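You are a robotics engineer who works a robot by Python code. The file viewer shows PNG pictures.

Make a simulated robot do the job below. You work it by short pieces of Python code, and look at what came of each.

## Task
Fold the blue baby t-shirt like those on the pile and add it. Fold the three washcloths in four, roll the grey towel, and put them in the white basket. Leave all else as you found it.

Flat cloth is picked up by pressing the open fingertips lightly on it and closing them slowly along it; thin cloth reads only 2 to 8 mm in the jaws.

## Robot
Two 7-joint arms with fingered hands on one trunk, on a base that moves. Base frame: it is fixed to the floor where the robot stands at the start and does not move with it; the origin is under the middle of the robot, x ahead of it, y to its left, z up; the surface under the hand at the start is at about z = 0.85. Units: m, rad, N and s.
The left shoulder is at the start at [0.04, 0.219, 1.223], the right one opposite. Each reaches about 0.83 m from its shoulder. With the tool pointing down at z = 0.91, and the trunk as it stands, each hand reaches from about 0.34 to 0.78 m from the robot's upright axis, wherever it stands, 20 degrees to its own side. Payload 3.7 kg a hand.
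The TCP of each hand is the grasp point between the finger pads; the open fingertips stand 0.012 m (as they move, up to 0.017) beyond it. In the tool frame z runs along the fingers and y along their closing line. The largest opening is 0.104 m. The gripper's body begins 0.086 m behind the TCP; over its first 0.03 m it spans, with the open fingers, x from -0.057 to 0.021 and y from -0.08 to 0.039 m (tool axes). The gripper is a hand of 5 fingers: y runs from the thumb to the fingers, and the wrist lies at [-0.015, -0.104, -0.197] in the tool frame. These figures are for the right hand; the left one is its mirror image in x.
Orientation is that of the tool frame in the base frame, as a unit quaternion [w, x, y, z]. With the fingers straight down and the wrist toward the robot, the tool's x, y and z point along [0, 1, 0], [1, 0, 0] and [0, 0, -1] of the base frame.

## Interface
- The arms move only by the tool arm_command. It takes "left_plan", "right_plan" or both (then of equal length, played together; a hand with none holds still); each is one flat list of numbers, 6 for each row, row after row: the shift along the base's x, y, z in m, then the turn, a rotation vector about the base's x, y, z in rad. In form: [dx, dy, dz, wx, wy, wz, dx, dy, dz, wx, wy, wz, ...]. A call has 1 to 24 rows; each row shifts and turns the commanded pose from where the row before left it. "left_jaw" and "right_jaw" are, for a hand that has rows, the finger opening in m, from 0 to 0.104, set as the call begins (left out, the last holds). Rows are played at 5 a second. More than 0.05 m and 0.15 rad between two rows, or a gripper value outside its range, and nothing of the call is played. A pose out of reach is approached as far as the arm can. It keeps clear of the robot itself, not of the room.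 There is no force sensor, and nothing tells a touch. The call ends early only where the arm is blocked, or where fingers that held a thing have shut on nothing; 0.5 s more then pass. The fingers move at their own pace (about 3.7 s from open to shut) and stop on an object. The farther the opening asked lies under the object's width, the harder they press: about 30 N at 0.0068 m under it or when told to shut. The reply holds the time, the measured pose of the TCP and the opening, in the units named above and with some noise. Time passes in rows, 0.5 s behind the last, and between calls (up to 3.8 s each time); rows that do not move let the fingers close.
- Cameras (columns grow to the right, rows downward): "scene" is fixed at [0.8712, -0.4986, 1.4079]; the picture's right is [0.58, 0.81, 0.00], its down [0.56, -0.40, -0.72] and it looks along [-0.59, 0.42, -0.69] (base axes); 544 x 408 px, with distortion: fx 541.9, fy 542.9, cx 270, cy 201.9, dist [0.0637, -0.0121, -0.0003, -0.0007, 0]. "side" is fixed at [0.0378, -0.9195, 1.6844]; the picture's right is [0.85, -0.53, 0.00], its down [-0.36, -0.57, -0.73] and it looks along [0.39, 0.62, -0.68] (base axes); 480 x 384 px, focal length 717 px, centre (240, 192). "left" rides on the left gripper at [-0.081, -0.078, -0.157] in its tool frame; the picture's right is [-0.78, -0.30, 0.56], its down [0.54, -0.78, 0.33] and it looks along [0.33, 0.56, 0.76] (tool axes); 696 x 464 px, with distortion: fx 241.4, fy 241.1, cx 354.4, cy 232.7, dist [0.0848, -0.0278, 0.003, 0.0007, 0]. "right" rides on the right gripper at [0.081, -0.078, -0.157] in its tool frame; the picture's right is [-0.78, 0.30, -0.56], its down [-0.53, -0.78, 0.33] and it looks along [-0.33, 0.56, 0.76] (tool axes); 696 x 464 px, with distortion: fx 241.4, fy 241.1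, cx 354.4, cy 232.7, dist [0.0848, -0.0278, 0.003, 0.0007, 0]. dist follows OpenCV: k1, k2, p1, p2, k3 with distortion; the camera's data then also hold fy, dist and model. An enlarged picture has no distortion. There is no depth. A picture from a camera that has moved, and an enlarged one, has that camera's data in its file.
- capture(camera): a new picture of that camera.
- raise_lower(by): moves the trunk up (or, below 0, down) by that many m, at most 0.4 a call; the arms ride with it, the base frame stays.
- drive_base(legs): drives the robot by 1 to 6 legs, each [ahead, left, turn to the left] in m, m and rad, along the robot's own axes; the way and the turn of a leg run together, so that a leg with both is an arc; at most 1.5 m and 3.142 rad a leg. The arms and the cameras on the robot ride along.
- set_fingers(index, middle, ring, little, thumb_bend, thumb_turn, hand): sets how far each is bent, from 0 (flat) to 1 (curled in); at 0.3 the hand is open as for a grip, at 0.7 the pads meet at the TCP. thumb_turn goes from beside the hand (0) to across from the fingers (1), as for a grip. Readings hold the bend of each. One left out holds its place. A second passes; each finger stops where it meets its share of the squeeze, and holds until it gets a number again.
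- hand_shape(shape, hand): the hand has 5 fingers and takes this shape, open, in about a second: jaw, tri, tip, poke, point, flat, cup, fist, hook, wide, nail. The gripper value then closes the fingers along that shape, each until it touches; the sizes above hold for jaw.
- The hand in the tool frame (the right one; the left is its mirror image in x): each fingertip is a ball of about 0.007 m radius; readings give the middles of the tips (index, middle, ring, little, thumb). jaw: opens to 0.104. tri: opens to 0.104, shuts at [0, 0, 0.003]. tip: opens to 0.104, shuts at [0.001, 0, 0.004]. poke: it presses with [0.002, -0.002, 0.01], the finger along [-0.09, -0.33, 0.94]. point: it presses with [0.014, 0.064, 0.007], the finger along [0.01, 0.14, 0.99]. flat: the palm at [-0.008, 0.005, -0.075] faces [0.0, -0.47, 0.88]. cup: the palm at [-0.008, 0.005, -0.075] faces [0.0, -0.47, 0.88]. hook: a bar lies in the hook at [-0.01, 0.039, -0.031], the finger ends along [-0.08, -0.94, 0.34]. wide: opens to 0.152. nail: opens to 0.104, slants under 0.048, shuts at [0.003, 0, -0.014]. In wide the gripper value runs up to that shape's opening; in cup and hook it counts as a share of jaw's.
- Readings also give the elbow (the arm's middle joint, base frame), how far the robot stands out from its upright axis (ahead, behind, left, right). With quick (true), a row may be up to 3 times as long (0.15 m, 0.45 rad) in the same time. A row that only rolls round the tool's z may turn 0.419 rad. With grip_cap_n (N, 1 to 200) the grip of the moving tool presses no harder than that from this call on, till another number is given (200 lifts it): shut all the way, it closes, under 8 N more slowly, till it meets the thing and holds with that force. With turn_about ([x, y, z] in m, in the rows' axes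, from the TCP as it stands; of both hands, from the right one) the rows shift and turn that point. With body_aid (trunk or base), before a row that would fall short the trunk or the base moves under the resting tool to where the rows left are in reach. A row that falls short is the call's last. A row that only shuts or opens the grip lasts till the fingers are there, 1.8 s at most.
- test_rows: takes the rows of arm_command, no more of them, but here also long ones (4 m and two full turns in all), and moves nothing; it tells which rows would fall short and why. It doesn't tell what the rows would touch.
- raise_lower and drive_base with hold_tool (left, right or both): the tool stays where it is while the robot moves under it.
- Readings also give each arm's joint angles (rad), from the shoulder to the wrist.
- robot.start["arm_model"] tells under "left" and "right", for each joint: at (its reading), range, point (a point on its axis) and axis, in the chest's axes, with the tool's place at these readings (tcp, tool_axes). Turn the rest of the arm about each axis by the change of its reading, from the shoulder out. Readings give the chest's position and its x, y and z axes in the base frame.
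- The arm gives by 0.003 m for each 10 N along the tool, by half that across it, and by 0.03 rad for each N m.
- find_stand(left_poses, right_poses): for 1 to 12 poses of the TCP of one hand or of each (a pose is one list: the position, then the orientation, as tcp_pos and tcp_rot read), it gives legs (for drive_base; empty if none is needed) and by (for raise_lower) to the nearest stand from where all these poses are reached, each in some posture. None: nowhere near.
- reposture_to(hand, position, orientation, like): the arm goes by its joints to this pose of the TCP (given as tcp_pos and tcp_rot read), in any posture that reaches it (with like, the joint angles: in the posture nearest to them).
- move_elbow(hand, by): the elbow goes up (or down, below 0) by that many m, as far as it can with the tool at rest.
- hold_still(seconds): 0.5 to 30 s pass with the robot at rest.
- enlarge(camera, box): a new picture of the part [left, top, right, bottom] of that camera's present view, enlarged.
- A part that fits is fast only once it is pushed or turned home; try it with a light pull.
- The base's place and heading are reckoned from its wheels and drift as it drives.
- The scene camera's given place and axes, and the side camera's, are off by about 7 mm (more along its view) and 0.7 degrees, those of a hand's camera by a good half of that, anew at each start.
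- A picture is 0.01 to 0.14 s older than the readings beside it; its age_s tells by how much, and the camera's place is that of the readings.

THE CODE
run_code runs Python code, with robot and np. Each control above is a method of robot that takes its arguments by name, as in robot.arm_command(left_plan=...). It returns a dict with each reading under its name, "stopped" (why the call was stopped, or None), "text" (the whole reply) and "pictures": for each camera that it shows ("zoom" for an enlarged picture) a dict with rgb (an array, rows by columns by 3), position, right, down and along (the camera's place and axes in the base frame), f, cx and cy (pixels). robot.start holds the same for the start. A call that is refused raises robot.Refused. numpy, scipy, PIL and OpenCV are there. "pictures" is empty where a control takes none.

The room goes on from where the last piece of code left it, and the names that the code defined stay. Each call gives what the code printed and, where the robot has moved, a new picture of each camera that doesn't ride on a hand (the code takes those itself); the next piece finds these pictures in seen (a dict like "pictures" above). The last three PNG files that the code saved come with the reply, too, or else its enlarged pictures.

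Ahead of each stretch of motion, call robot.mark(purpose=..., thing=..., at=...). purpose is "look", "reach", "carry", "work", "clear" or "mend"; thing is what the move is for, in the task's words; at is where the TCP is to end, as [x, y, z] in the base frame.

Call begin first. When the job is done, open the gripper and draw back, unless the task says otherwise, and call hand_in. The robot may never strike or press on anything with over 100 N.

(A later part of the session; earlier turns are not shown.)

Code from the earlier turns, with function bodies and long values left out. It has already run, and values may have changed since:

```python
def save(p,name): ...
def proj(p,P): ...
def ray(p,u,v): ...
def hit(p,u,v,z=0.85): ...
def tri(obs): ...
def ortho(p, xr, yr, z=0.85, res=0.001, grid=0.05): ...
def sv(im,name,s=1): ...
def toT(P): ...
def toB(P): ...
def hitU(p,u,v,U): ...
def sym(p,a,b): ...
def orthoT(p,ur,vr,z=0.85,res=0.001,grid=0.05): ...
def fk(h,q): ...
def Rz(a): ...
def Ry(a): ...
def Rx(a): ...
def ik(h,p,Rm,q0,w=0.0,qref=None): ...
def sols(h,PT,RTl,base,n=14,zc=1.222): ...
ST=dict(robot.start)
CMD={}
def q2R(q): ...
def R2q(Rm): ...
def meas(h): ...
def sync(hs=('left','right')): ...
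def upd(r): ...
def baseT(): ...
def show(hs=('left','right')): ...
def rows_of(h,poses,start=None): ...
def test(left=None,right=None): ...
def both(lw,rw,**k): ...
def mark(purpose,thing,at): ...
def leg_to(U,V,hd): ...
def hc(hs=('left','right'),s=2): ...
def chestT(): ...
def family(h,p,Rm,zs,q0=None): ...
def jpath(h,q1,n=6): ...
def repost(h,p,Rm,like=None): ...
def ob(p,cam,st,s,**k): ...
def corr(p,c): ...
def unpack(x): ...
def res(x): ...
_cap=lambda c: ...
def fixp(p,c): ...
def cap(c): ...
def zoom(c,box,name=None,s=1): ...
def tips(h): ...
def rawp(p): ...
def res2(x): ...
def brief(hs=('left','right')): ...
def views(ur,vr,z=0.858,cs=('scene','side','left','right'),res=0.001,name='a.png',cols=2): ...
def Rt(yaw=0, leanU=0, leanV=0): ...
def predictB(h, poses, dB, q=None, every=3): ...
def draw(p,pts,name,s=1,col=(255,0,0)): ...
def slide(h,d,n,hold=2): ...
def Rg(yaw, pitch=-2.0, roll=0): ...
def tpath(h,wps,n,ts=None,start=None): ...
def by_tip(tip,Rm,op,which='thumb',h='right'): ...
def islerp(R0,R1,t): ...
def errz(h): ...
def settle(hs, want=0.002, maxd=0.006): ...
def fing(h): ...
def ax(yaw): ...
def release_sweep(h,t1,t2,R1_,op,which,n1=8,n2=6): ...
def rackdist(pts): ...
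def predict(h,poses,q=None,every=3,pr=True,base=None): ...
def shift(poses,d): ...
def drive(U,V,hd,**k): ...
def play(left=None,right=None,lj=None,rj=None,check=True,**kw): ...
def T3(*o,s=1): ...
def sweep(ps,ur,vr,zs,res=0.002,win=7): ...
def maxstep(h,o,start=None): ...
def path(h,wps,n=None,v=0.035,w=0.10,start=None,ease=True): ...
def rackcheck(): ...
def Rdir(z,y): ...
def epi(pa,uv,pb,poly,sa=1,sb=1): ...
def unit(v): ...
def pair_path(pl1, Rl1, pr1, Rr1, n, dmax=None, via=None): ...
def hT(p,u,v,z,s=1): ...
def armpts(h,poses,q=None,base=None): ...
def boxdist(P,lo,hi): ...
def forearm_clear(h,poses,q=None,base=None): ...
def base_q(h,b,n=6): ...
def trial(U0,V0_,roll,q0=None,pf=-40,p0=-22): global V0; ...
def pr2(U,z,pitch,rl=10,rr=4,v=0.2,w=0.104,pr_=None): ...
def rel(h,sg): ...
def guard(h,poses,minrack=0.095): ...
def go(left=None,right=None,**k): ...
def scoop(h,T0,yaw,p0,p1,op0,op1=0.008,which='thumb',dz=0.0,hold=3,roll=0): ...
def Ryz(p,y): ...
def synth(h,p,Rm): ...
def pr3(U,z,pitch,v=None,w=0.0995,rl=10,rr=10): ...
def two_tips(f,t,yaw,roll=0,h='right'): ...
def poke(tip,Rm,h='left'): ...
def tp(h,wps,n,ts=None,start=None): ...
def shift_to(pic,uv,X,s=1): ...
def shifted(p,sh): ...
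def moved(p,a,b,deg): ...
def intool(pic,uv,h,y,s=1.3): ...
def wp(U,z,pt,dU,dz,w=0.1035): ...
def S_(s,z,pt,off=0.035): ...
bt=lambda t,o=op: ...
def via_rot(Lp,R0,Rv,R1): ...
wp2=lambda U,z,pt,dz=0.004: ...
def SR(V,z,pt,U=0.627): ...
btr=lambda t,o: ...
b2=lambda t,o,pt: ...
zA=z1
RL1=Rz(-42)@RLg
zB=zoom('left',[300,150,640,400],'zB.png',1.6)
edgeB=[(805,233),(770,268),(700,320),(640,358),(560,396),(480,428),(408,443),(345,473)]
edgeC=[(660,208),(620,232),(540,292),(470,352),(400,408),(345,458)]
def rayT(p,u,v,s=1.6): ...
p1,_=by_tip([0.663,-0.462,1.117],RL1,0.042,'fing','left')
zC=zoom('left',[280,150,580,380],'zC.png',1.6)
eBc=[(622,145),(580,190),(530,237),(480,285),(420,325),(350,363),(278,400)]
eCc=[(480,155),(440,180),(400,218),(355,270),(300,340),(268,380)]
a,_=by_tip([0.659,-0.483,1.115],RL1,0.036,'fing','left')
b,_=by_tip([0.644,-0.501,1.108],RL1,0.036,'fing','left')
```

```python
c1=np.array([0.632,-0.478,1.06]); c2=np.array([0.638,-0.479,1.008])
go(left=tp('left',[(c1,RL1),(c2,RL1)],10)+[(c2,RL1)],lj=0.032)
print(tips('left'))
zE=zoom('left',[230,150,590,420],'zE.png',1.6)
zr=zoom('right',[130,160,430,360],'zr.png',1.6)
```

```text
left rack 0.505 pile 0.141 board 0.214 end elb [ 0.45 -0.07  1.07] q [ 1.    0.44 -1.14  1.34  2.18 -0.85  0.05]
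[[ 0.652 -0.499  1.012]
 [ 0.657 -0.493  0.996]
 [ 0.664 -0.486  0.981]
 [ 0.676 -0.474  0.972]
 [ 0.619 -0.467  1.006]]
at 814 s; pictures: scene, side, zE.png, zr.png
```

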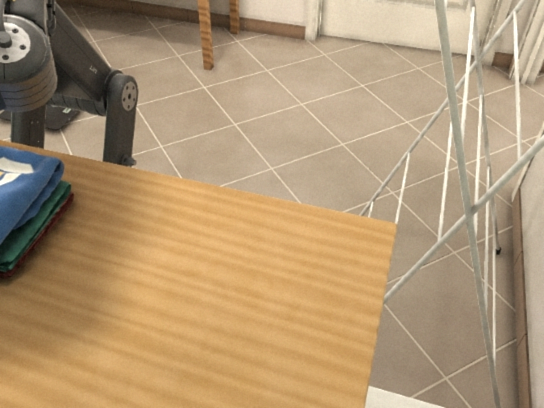

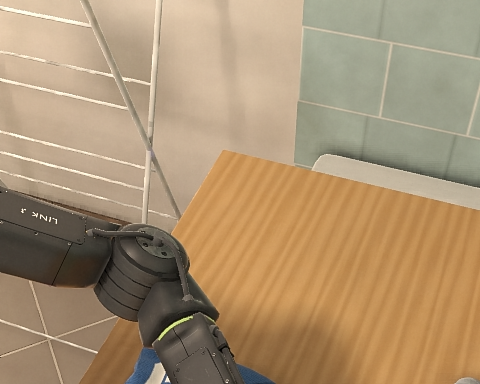

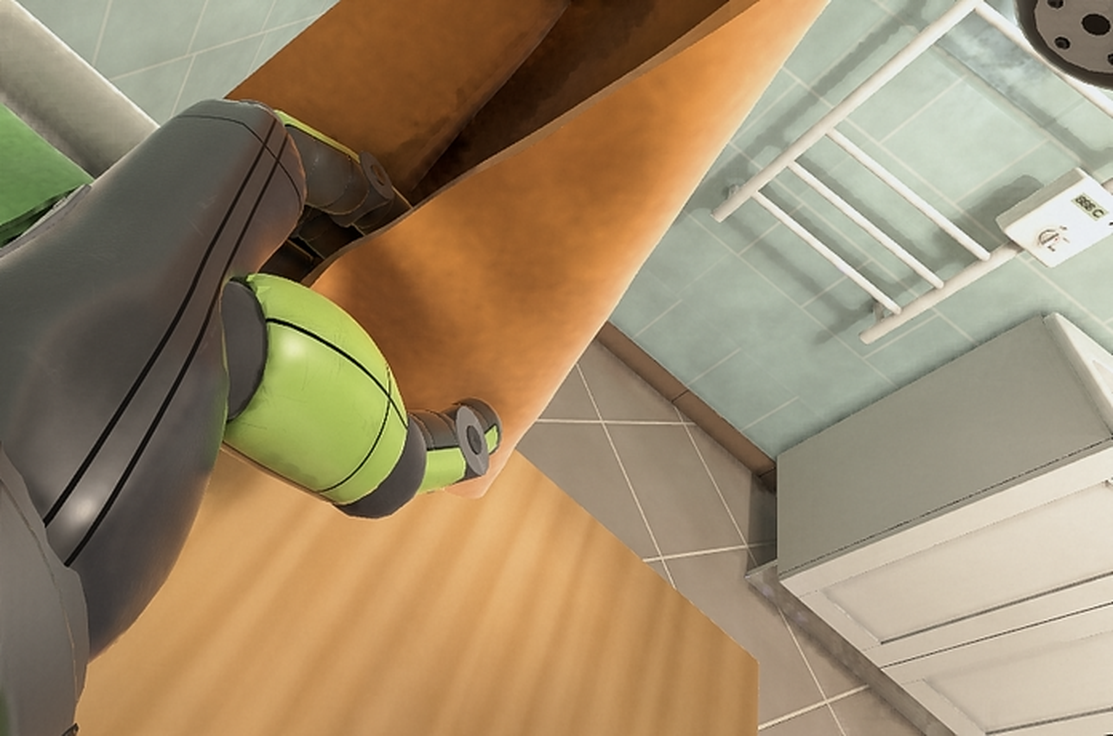

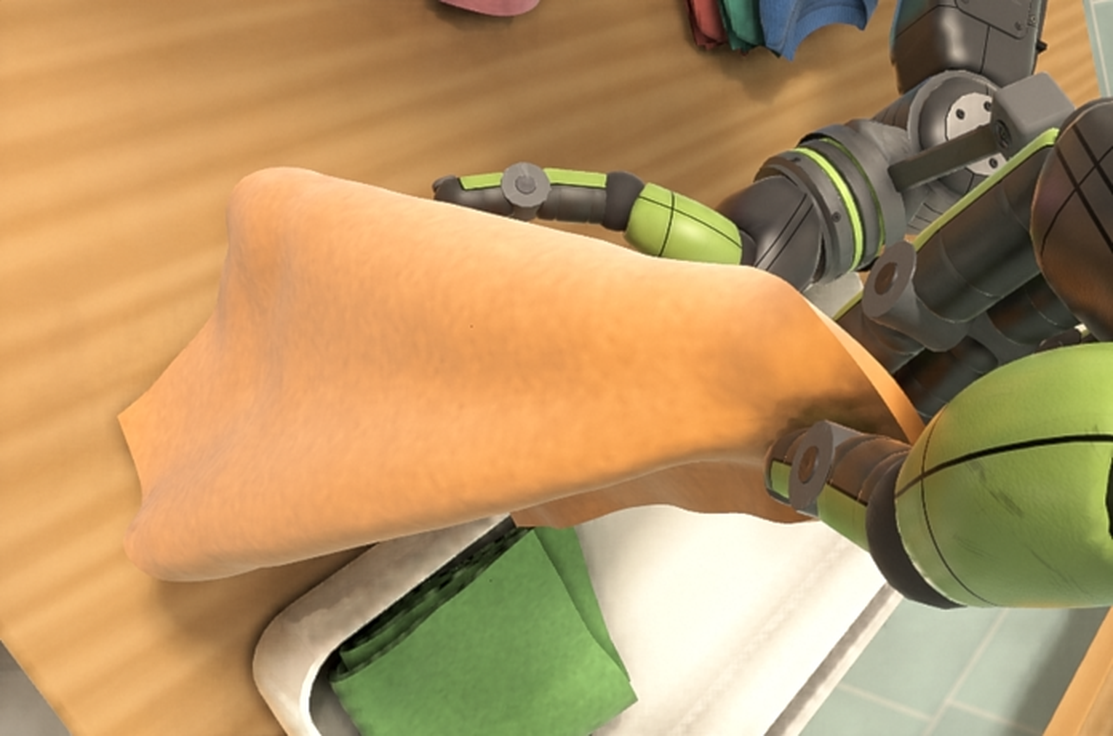

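```python
for uv in [(560,120),(480,165),(410,210),(360,238),(330,260),(305,283)]:
    print(uv,[np.round(intool(zE,uv,'left',y,1.6),3) for y in (0.0,0.008,0.016)])
p,Rm=meas('left')
for uv in [(720,10),(640,72),(560,120),(480,165),(410,210),(360,238),(330,260),(305,283)]:
    o,d=rayT(zE,*uv); print(uv,[np.round(o+d*(V-o[1])/d[1],3) for V in (-0.45,-0.46,-0.47,-0.48)])
zF=zoom('left',[270,210,410,330],'zF.png',1.6)
# corner candidates on the earlier ray
for z in (0.965,0.975,0.985): 
    X=hT(zA,297,468,z,1.6); print(X, Rm.T@(X-p), proj(zE,toB(X))*1.6)
```

```text
(560, 120) [array([-0.068,  0.   , -0.056]), array([-0.067,  0.008, -0.046]), array([-0.066,  0.016, -0.035])]
(480, 165) [array([-0.05 ,  0.   , -0.059]), array([-0.048,  0.008, -0.049]), array([-0.045,  0.016, -0.039])]
(410, 210) [array([-0.033,  0.   , -0.061]), array([-0.028,  0.008, -0.051]), array([-0.024,  0.016, -0.041])]
(360, 238) [array([-0.02 ,  0.   , -0.063]), array([-0.015,  0.008, -0.053]), array([-0.009,  0.016, -0.043])]
(330, 260) [array([-0.012,  0.   , -0.063]), array([-0.005,  0.008, -0.053]), array([ 0.001,  0.016, -0.043])]
(305, 283) [array([-0.003,  0.   , -0.062]), array([ 0.005,  0.008, -0.052]), array([ 0.012,  0.016, -0.042])]
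(720, 10) [array([ 0.645, -0.45 ,  1.126]), array([ 0.645, -0.46 ,  1.125]), array([ 0.644, -0.47 ,  1.123]), array([ 0.644, -0.48 ,  1.122])]
(640, 72) [array([ 0.648, -0.45 ,  1.111]), array([ 0.648, -0.46 ,  1.108]), array([ 0.648, -0.47 ,  1.106]), array([ 0.647, -0.48 ,  1.103])]
(560, 120) [array([ 0.653, -0.45 ,  1.095]), array([ 0.654, -0.46 ,  1.091]), array([ 0.654, -0.47 ,  1.087]), array([ 0.654, -0.48 ,  1.083])]
(480, 165) [array([ 0.66 , -0.45 ,  1.077]), array([ 0.661, -0.46 ,  1.071]), array([ 0.661, -0.47 ,  1.066]), array([ 0.662, -0.48 ,  1.061])]
(410, 210) [array([ 0.666, -0.45 ,  1.057]), array([ 0.667, -0.46 ,  1.05 ]), array([ 0.668, -0.47 ,  1.043]), array([ 0.67 , -0.48 ,  1.036])]
(360, 238) [array([ 0.671, -0.45 ,  1.041]), array([ 0.673, -0.46 ,  1.033]), array([ 0.675, -0.47 ,  1.025]), array([ 0.676, -0.48 ,  1.017])]
(330, 260) [array([ 0.674, -0.45 ,  1.03 ]), array([ 0.676, -0.46 ,  1.021]), array([ 0.678, -0.47 ,  1.012]), array([ 0.68 , -0.48 ,  1.003])]
(305, 283) [array([ 0.676, -0.45 ,  1.018]), array([ 0.678, -0.46 ,  1.008]), array([ 0.68 , -0.47 ,  0.998]), array([ 0.682, -0.48 ,  0.988])]
[ 0.67  -0.494  0.965] [0.043 0.033 0.009] [327.776 327.616]
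[ 0.673 -0.481  0.975] [ 0.038  0.028 -0.007] [312.323 324.993]
[ 0.676 -0.468  0.985] [ 0.033  0.022 -0.022] [294.459 321.961]
at 814 s; pictures: zF.png
```

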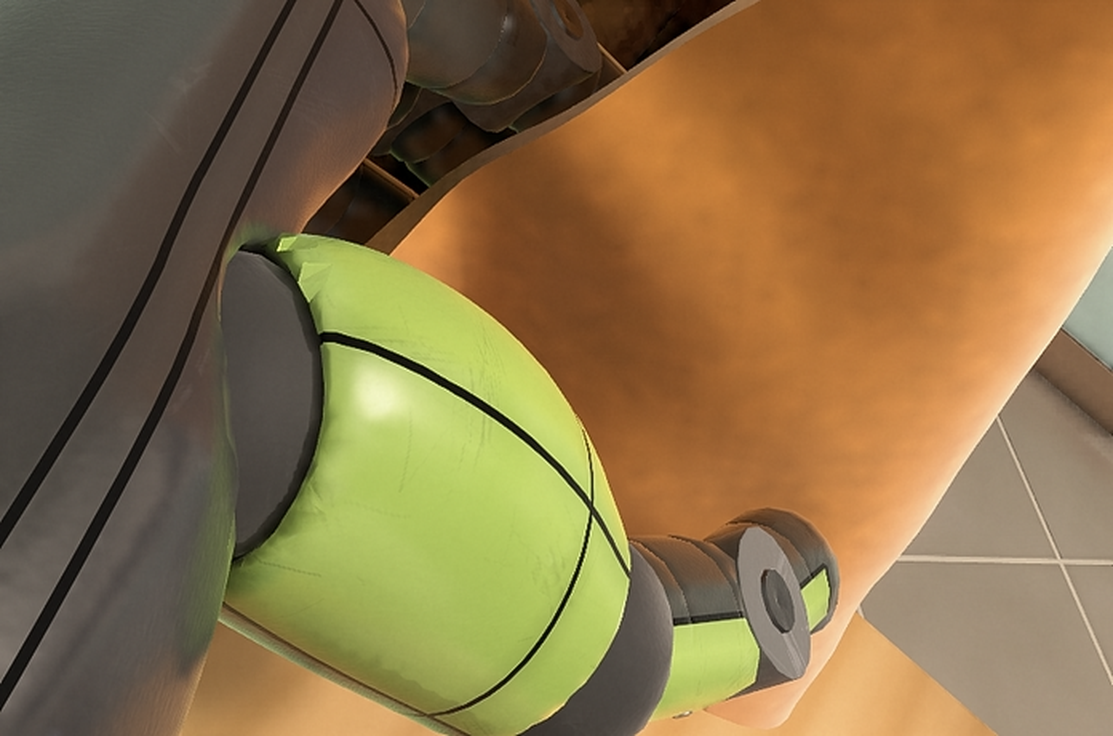

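```python
c3=np.array([0.650,-0.475,0.992])
go(left=path('left',[(c3,RL1)],n=4)+[(c3,RL1)])
zE=zoom('left',[270,190,450,340],'zE.png',1.6)
zr=zoom('right',[130,160,430,360],'zr.png',1.6)
```

```text
left rack 0.514 pile 0.128 board 0.198 end elb [ 0.46 -0.08  1.06] q [ 0.99  0.41 -1.12  1.25  2.2  -0.89 -0.02]
at 815 s; pictures: scene, side, zE.png, zr.png
```

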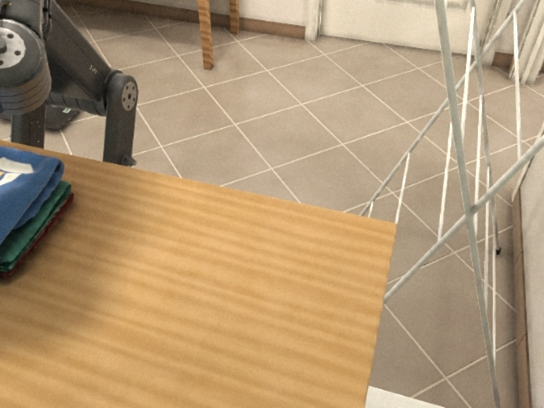

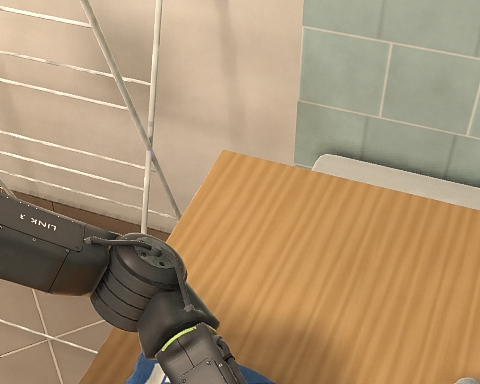

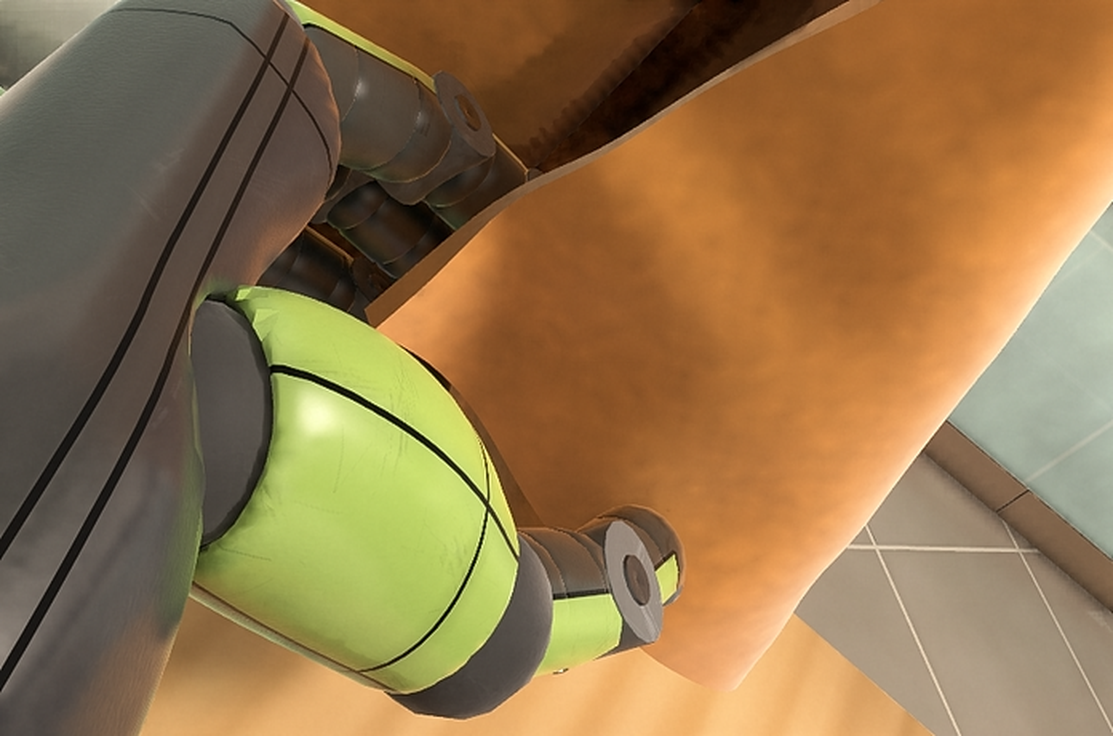

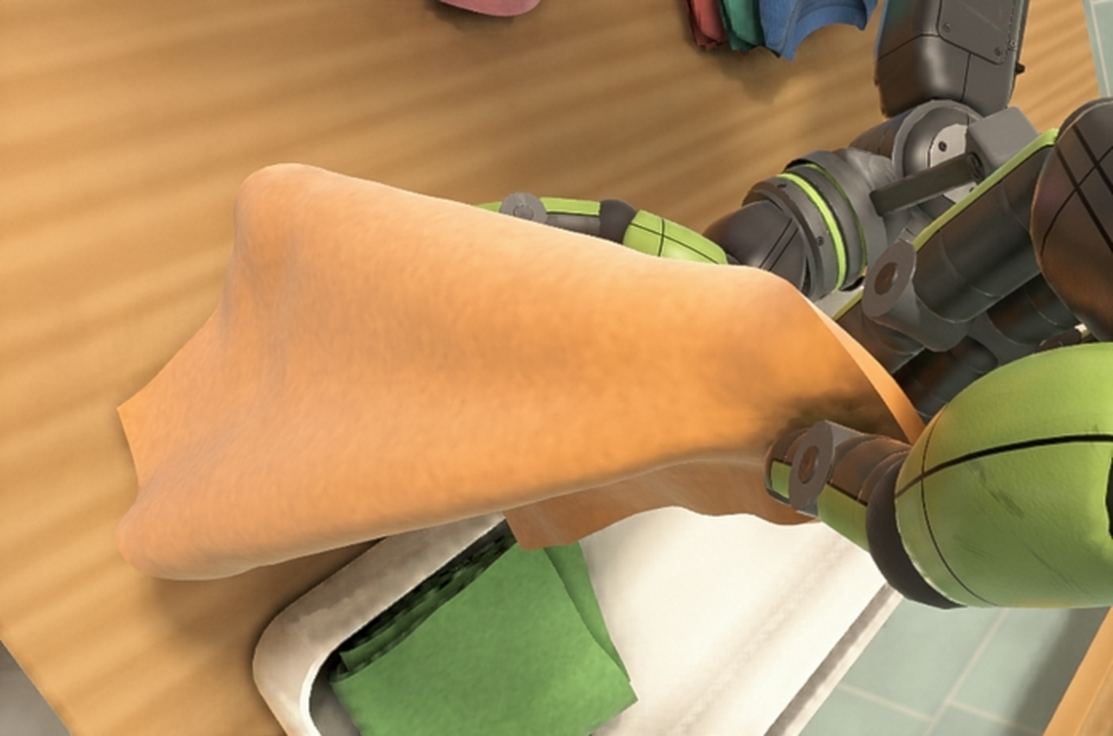

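```python
X=T3((zA,297,468),(zE,370,318),s=1.6); p,Rm=meas('left'); print(Rm.T@(X-p))
for uv in [(680,102),(600,152),(510,197),(440,255),(370,318),(420,358),(480,440),(530,520)]:
    print(uv,[np.round(intool(zE,uv,'left',y,1.6),3) for y in (0.0,0.008,0.016)])
print(proj(zE,toB(p))*1.6,[proj(zE,toB(t))*1.6 for t in tips('left')])
```

```text
[ 0.682 -0.443  1.005] [0.0015, 0.0015]
[ 0.005  0.005 -0.046]
(680, 102) [array([-0.052,  0.   , -0.054]), array([-0.05 ,  0.008, -0.043]), array([-0.047,  0.016, -0.033])]
(600, 152) [array([-0.041,  0.   , -0.055]), array([-0.037,  0.008, -0.045]), array([-0.034,  0.016, -0.034])]
(510, 197) [array([-0.029,  0.   , -0.059]), array([-0.024,  0.008, -0.048]), array([-0.02 ,  0.016, -0.038])]
(440, 255) [array([-0.016,  0.   , -0.057]), array([-0.01 ,  0.008, -0.047]), array([-0.005,  0.016, -0.036])]
(370, 318) [array([-0.002,  0.   , -0.055]), array([ 0.005,  0.008, -0.044]), array([ 0.012,  0.016, -0.034])]
(420, 358) [array([ 0.002,  0.   , -0.04 ]), array([ 0.009,  0.008, -0.028]), array([ 0.017,  0.016, -0.016])]
(480, 440) [array([ 0.014,  0.   , -0.01 ]), array([0.023, 0.008, 0.005]), array([0.031, 0.016, 0.02 ])]
(530, 520) [array([0.031, 0.   , 0.029]), array([0.041, 0.008, 0.047]), array([0.052, 0.016, 0.066])]
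[577.832 410.902] [array([574.695, 286.59 ]), array([496.896, 336.304]), array([412.934, 375.866]), array([310.76 , 394.703]), array([632.266, 537.405])]
at 815 s; pictures: none, as the robot has not moved
```

```python
c4=CMD['left'][0]+RL1@np.array([0.000,0.002,-0.010])
go(left=slide('left',c4-CMD['left'][0],2,hold=7),lj=0.0)
print(ST['left_opening'],ST['right_opening'])
zE=zoom('left',[270,190,450,340],'zE.png',1.6)
zr=zoom('right',[280,200,440,330],'zr.png',1.6)
```

```text
left rack 0.515 pile 0.129 board 0.200 end elb [ 0.46 -0.08  1.07] q [ 1.    0.4  -1.11  1.22  2.2  -0.92 -0.03]
0.0 0.0
at 818 s; pictures: scene, side, zE.png, zr.png
```

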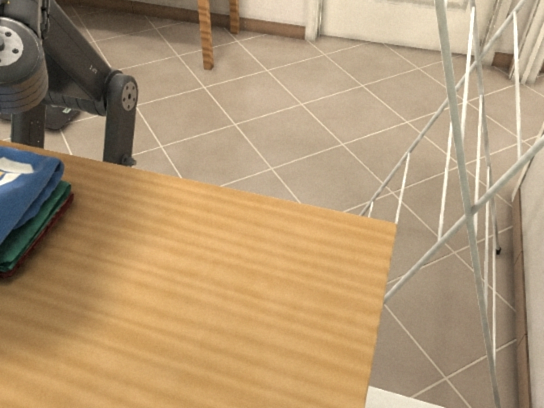

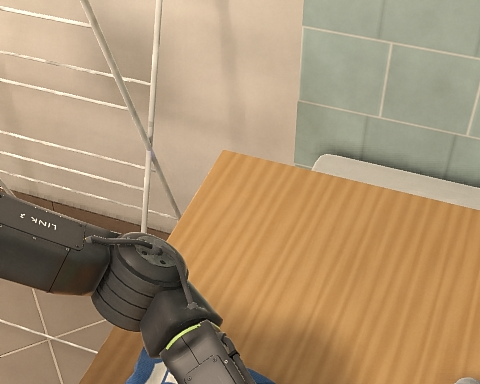

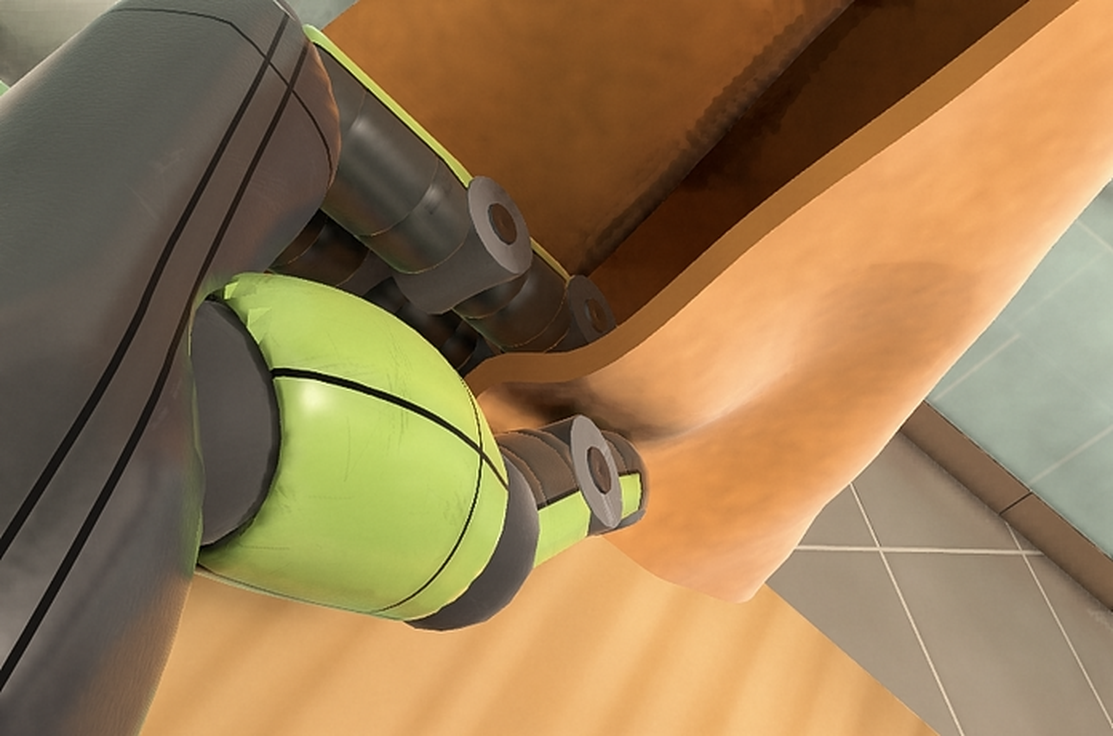

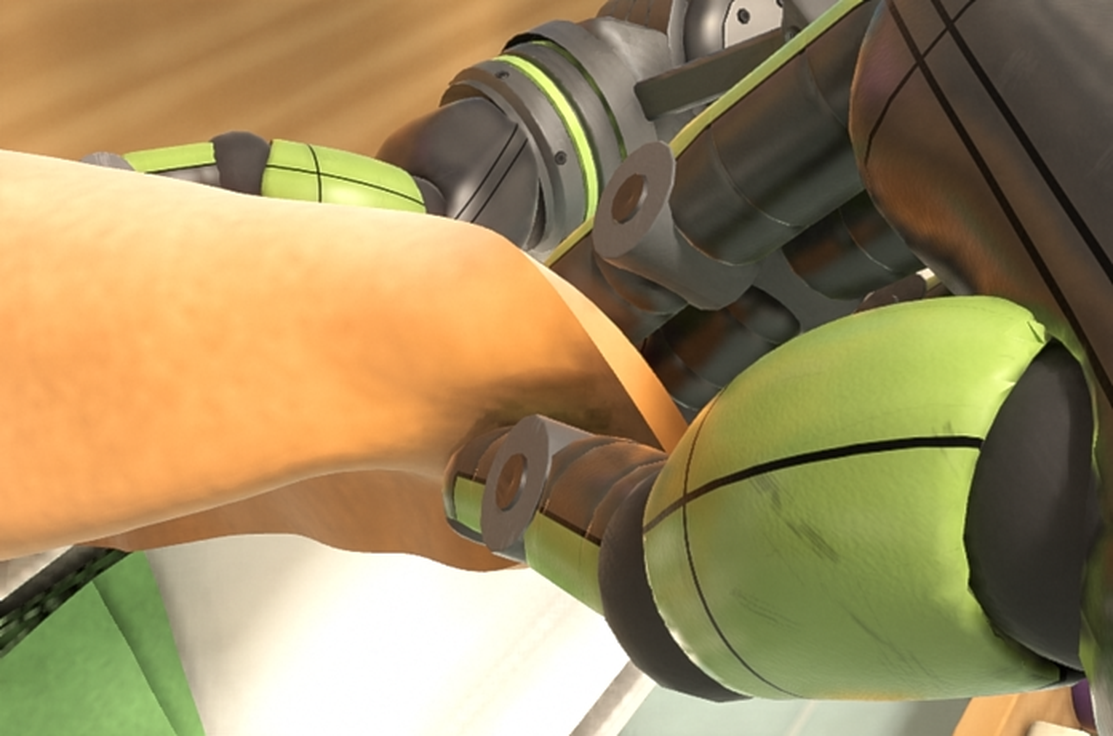

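```python
V0=-0.529
(pl,Rl),(pr,Rr)=pr3(0.562,1.122,-6,w=0.101)
P=pair_path(pl,Rl,pr,Rr,20,dmax=0.014)
P['left']=via_rot(P['left'],CMD['left'][1],Rg(-20,0,-40),Rl)
print(maxstep('left',P['left']),maxstep('right',P['right']))
print(test(**P))
predict('left',P['left'],every=4);predict('right',P['right'],every=4)
```

```text
0.5491277455529454 1.0215863383191934
every row is in reach
0 [ 0.655 -0.467  0.997] elb [ 0.456 -0.077  1.07 ] q [ 1.    0.43 -1.13  1.27  2.17 -0.88  0.02] e 0.0000
4 [ 0.64  -0.455  1.012] elb [ 0.451 -0.032  1.108] q [ 1.12  0.59 -1.28  1.58  1.91 -0.67  0.38] e 0.0000
8 [ 0.616 -0.441  1.04 ] elb [ 0.45  -0.003  1.16 ] q [ 1.31  0.7  -1.4   1.92  1.31 -0.71  1.11] e 0.0000
12 [ 0.59  -0.431  1.076] elb [ 0.466 -0.017  1.2  ] q [ 1.48  0.65 -1.4   2.15  1.01 -1.13  1.54] e 0.0000
16 [ 0.57  -0.428  1.108] elb [ 0.491 -0.062  1.251] q [ 1.66  0.48 -1.42  2.23  1.01 -1.51  1.75] e 0.0000
19 [ 0.562 -0.428  1.122] elb [ 0.499 -0.093  1.277] q [ 1.75  0.38 -1.43  2.21  1.05 -1.67  1.83] e 0.0000
left rack 0.468 worst err 0.0000 lowest elbow over board 1.07 end elb [ 0.499 -0.093  1.277] q [ 1.75  0.38 -1.43  2.21  1.05 -1.67  1.83]
0 [ 0.658 -0.513  1.185] elb [ 0.484 -0.783  1.205] q [ 1.46  0.55 -0.83  1.55  1.75 -1.69 -1.12] e 0.0000
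4 [ 0.644 -0.538  1.18 ] elb [ 0.458 -0.821  1.19 ] q [ 1.38  0.69 -0.78  1.72  1.71 -1.57 -0.8 ] e 0.0000
8 [ 0.62  -0.572  1.168] elb [ 0.408 -0.871  1.177] q [ 1.27  0.9  -0.72  1.98  1.58 -1.41 -0.24] e 0.0000
12 [ 0.594 -0.604  1.149] elb [ 0.357 -0.907  1.177] q [ 1.17  1.09 -0.69  2.22  1.38 -1.36  0.41] e 0.0000
16 [ 0.574 -0.624  1.131] elb [ 0.333 -0.919  1.18 ] q [ 1.12  1.18 -0.69  2.37  1.22 -1.45  0.93] e 0.0000
19 [ 0.566 -0.63   1.122] elb [ 0.329 -0.921  1.179] q [ 1.11  1.19 -0.69  2.42  1.17 -1.52  1.14] e 0.0000
right rack 0.928 worst err 0.0000 lowest elbow over board 1.18 end elb [ 0.329 -0.921  1.179] q [ 1.11  1.19 -0.69  2.42  1.17 -1.52  1.14]
at 819 s; pictures: scene, side
```

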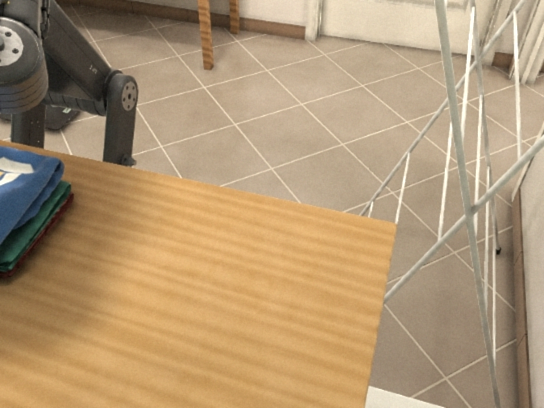

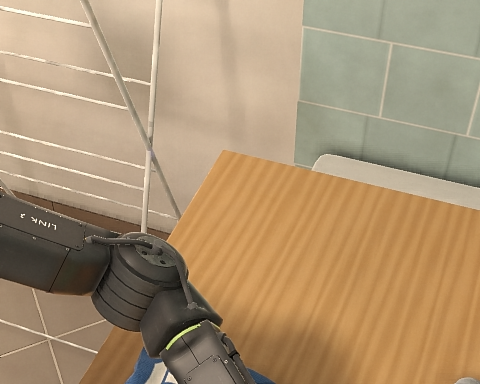

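```python
P=pair_path(pl,Rl,pr,Rr,22,dmax=0.014)
P['left']=via_rot(P['left'],CMD['left'][1],Rg(-20,0,-40),Rl)
mark('work','orange washcloth: spread it by two corners',pr)
go(**P)
l1=cap('left'); r1=cap('right')
sv(l1['rgb'],'l1.png',1.6); sv(r1['rgb'],'r1.png',1.6)
print(meas('left')[0],meas('right')[0])
```

```text
left rack 0.468 pile 0.136 board 0.209 end elb [ 0.5  -0.09  1.28] q [ 1.75  0.38 -1.43  2.21  1.05 -1.67  1.83]
right rack 0.928 pile 0.608 board 0.385 end elb [ 0.33 -0.92  1.18] q [ 1.11  1.19 -0.69  2.42  1.17 -1.52  1.14]
[ 0.562 -0.427  1.122] [ 0.566 -0.631  1.122]
at 825 s; pictures: scene, side, l1.png, r1.png
```

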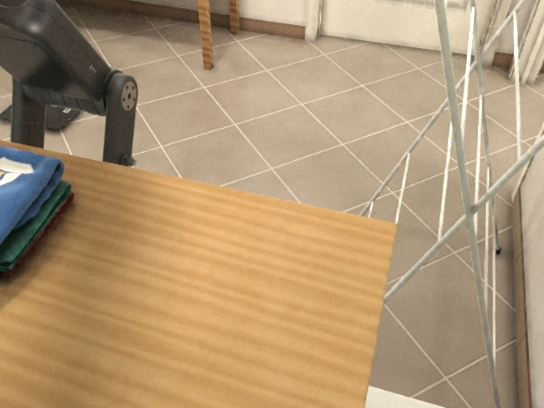

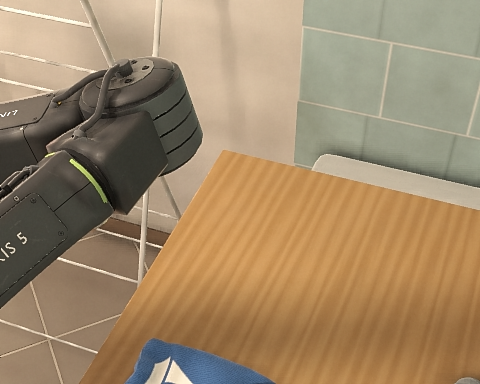

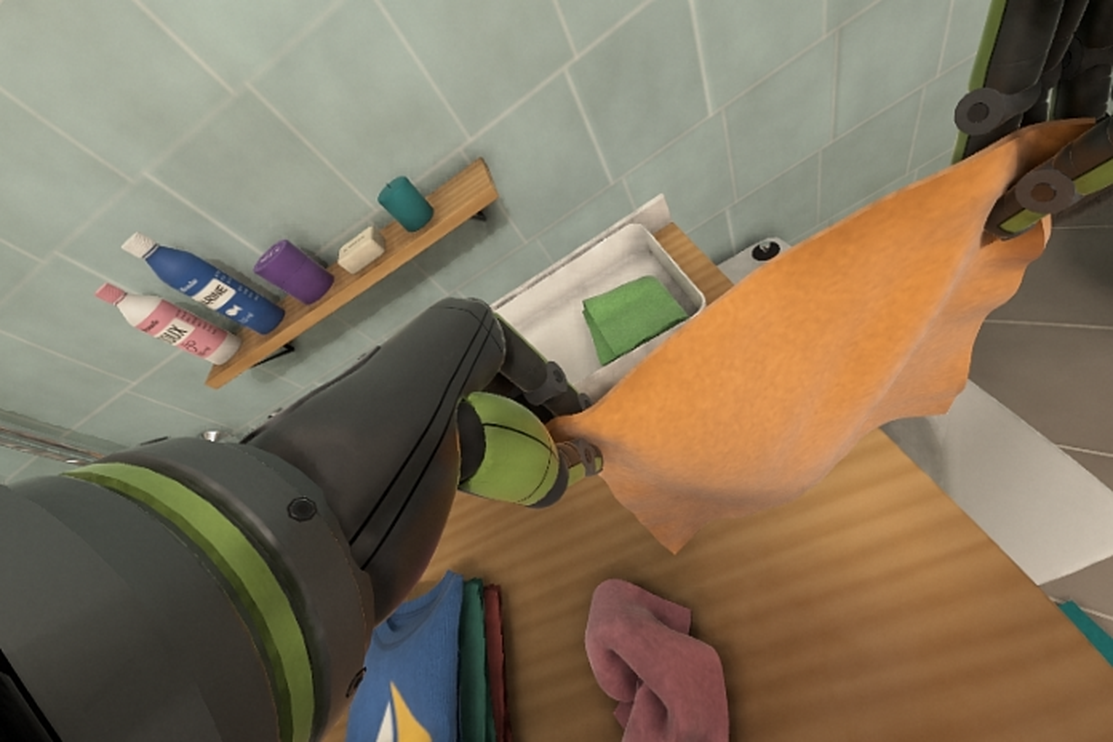

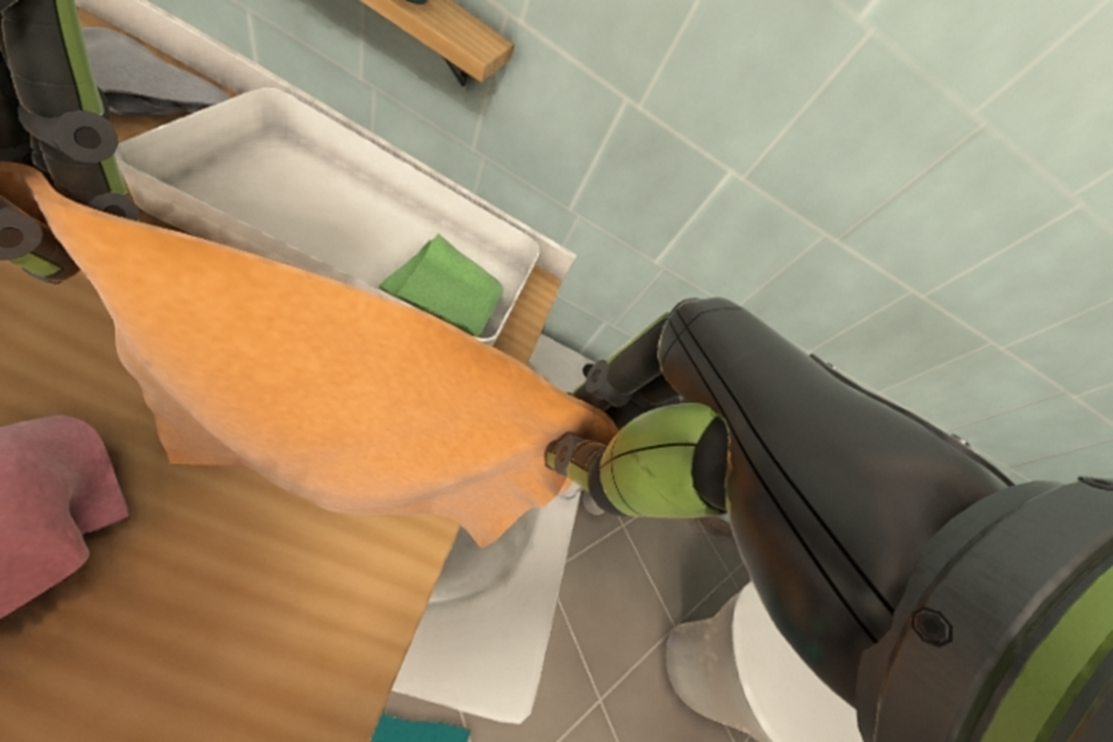

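```python
zl=zoom('left',[330,50,696,370],'zl.png',1.6); zr=zoom('right',[0,80,400,360],'zr.png',1.6)
print('LL');T3((l1,676,553),(r1,169,462),s=1.6)
print('LR');T3((l1,947,412),(r1,482,547),s=1.6)
top_r=[(105,215),(200,237),(300,270),(400,300),(500,350),(580,405)]
for uv in [(620,378),(700,310),(780,255),(860,208),(940,172)]: epi(l1,uv,r1,top_r,1.6,1.6)
```

```text
LL
[ 0.538 -0.418  0.924] [0.0036, 0.0036]
LR
[ 0.558 -0.645  0.928] [0.0016, 0.0016]
[ 0.602 -0.457  1.098] 0.0
[ 0.615 -0.517  1.102] 0.0001
[ 0.566 -0.537  1.166] 0.0008
[ 0.543 -0.546  1.194] 0.0002
[ 0.518 -0.54   1.22 ] 0.0
at 826 s; pictures: zl.png, zr.png
```

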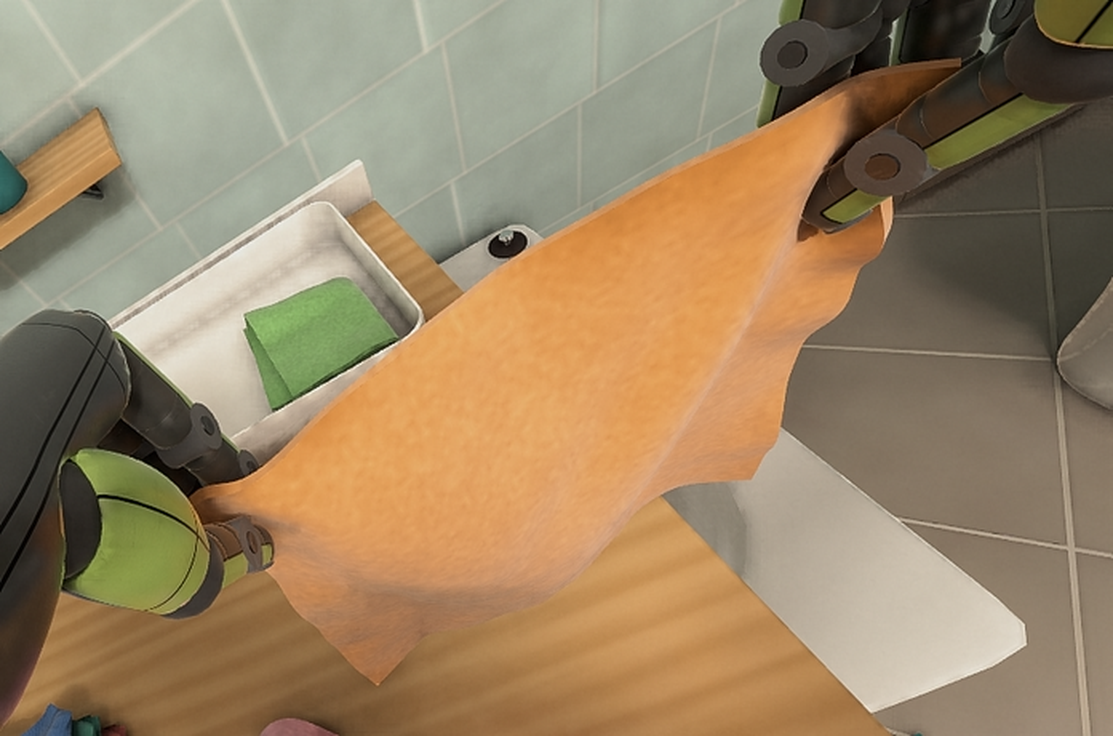

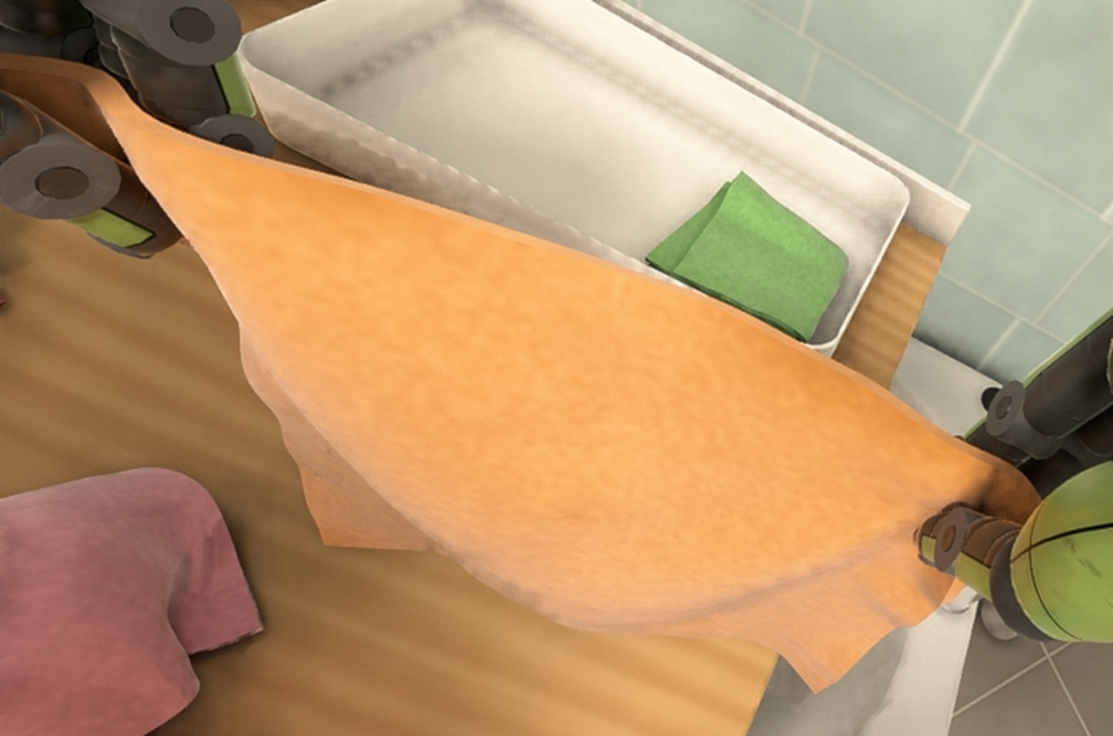

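```python
print([np.round(intool(zl,(960,62),'right',y,1.6),3) for y in (-0.006,0,0.006)])
for uv in [(850,82),(800,105)]: print(uv,np.round(intool(zl,uv,'right',0.0,1.6),3))
for uv in [(0,62),(90,75),(150,120)]: print('L',uv,np.round(intool(zr,uv,'left',0.0,1.6),3))
(pl,Rl),(pr,Rr)=pr3(0.562,1.122,-6,w=0.107)
go(left=slide('left',pl-CMD['left'][0],3),right=slide('right',pr-CMD['right'][0],3))
zl=zoom('left',[330,50,696,370],'zl.png',1.6); zr=zoom('right',[0,80,400,360],'zr.png',1.6)
print(meas('left')[0],meas('right')[0])
```

```text
[array([ 0.005, -0.006, -0.04 ]), array([-0.008,  0.   , -0.032]), array([-0.02 ,  0.006, -0.025])]
(850, 82) [ 0.026  0.    -0.042]
(800, 105) [ 0.038  0.    -0.041]
L (0, 62) [ 0.039  0.    -0.011]
L (90, 75) [ 0.01  0.   -0.02]
L (150, 120) [ 0.004  0.    -0.012]
left rack 0.494 pile 0.377 board 0.449 end elb [ 0.49 -0.08  1.31] q [ 1.85  0.42 -1.54  2.23  1.1  -1.57  1.87]
right rack 0.929 pile 0.609 board 0.426 end elb [ 0.32 -0.92  1.18] q [ 1.1   1.21 -0.7   2.41  1.18 -1.5   1.12]
[ 0.562 -0.422  1.122] [ 0.566 -0.637  1.123]
at 828 s; pictures: scene, side, zl.png, zr.png
```

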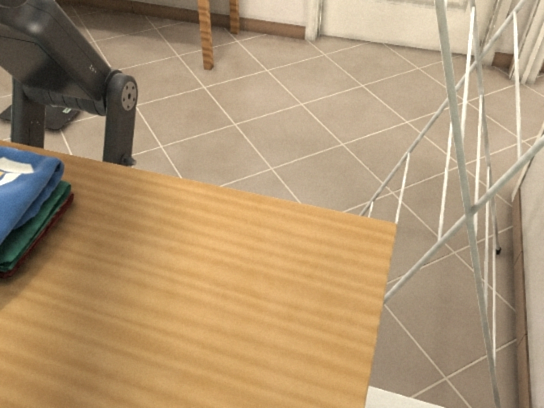

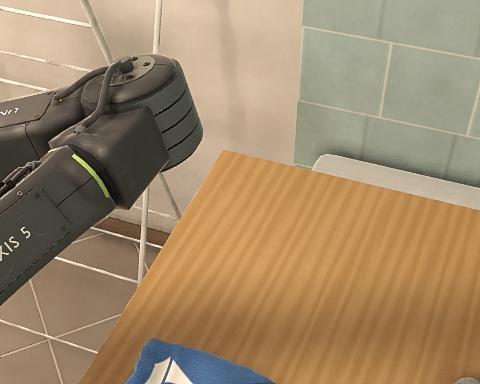

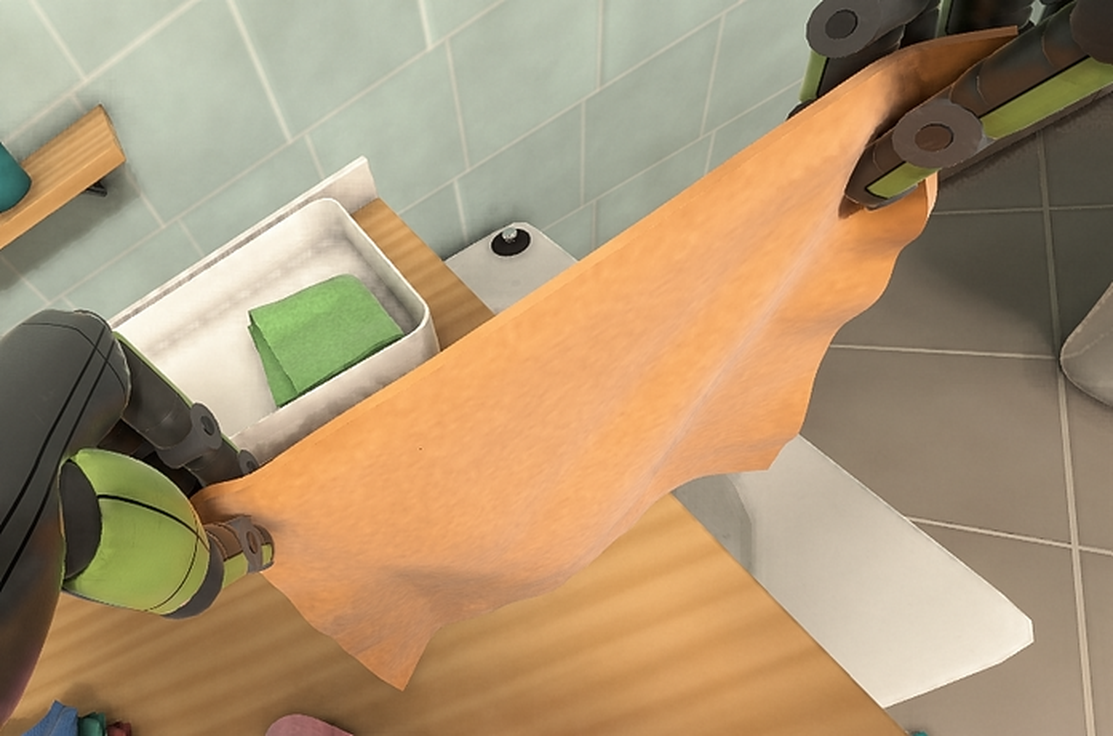

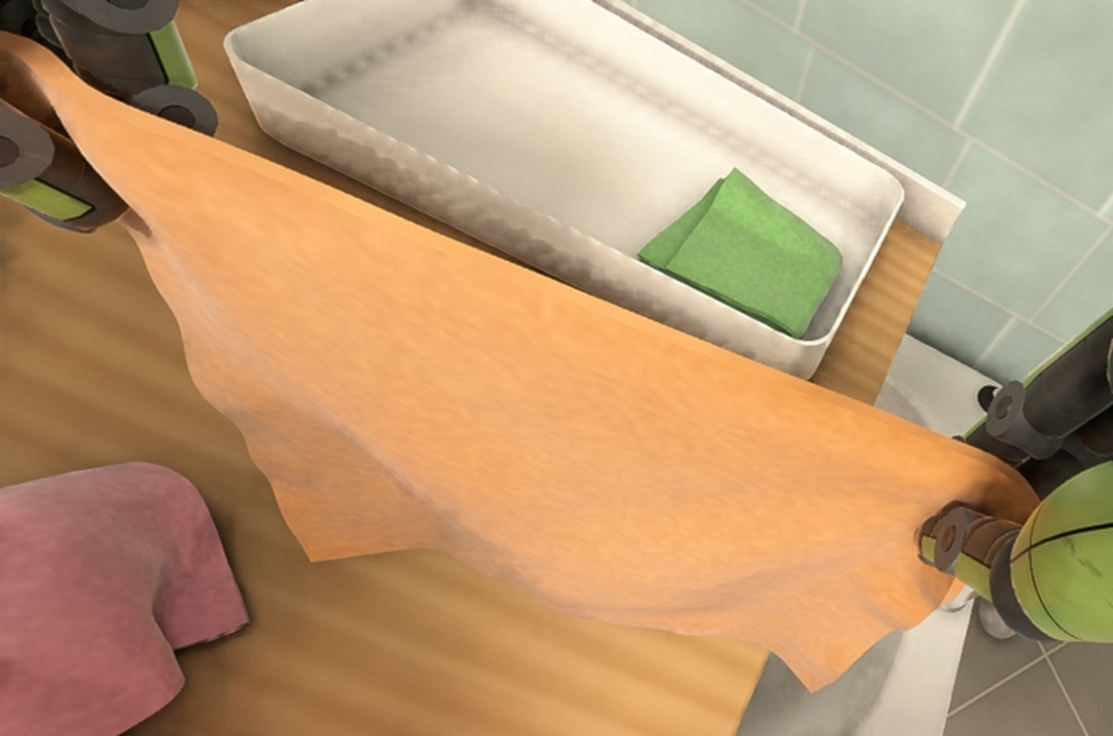

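```python
print('LL');T3((zl,403,690),(zr,310,561),s=1.6)
print('LR');T3((zl,768,470),(zr,814,692),s=1.6)
top_r=[(130,108),(250,158),(400,218),(550,278),(700,337),(850,397),(980,452)]
for uv in [(300,440),(400,375),(500,312),(600,247),(700,183),(790,120)]: epi(zl,uv,zr,top_r,1.6,1.6)
print([np.round(intool(zl,(1016,28),'right',y,1.6),3) for y in (-0.006,0,0.006)])
for uv in [(1016,28),(900,55),(820,100)]:
  for y in (-0.003,0.003): print(uv,np.round(intool(zl,uv,'right',y,1.6),3))
for uv in [(980,452),(1010,470),(1035,500)]: print('R own',uv,np.round(intool(zr,uv,'right',0.0,1.6),3))
for uv in [(300,440),(245,480),(200,490)]: print('L own',uv,np.round(intool(zl,uv,'left',0.0,1.6),3))
```

```text
LL
[ 0.53  -0.422  0.914] [0.0027, 0.0027]
LR
[ 0.56  -0.655  0.911] [0.0019, 0.0019]
[-0.222 -0.571  2.247] 0.0
[-0.724 -0.244  2.897] 0.0
[ 0.913 -0.694  0.69 ] 0.0
[ 0.787 -0.721  0.868] 0.0003
[ 0.644 -0.658  1.057] 0.0003
[ 0.555 -0.588  1.172] 0.0009
[array([ 0.006, -0.006, -0.041]), array([-0.007,  0.   , -0.033]), array([-0.021,  0.006, -0.026])]
(1016, 28) [-0.001 -0.003 -0.037]
(1016, 28) [-0.014  0.003 -0.03 ]
(900, 55) [ 0.032 -0.003 -0.045]
(900, 55) [ 0.021  0.003 -0.038]
(820, 100) [ 0.048 -0.003 -0.041]
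(820, 100) [ 0.038  0.003 -0.034]
R own (980, 452) [ 0.023  0.    -0.041]
R own (1010, 470) [ 0.014  0.    -0.042]
R own (1035, 500) [ 0.001  0.    -0.037]
L own (300, 440) [-0.038  0.    -0.022]
L own (245, 480) [-0.015  0.    -0.02 ]
L own (200, 490) [-0.004  0.    -0.03 ]
at 828 s; pictures: none, as the robot has not moved
```

```python
V0=-0.525;Un=0.575;w=0.1065
W=[wp(0.570,1.10,-9,0,-0.008,w),wp(0.596,1.08,-13,-0.002,-0.010,w),wp(Un+.066,1.045,-18,-0.004,-0.011,w),wp(Un+.118,0.997,-22,-0.004,-0.011,w)]
mark('work','orange washcloth: first fold',W[-1][1][0])
go(left=tp('left',[x[0] for x in W],14),right=tp('right',[x[1] for x in W],14))
l1=cap('left'); r1=cap('right')
o1=orthoT(l1,(0.45,0.80),(-0.72,-0.34),z=0.859); o2=orthoT(r1,(0.45,0.80),(-0.72,-0.34),z=0.861)
sv(np.hstack([np.array(o1),np.array(o2)]),'o.png',1.6)
sv(l1['rgb'],'l1.png',1.6); sv(r1['rgb'],'r1.png',1.6)
```

```text
left rack 0.495 pile 0.248 board 0.283 end elb [ 0.5  -0.09  1.22] q [ 1.58  0.4  -1.88  1.94  0.37 -1.28  1.92]
right rack 0.929 pile 0.519 board 0.277 end elb [ 0.33 -0.9   1.1 ] q [ 0.72  1.04 -0.9   2.1   0.38 -0.95  1.16]
at 831 s; pictures: scene, side, o.png, l1.png, r1.png
```

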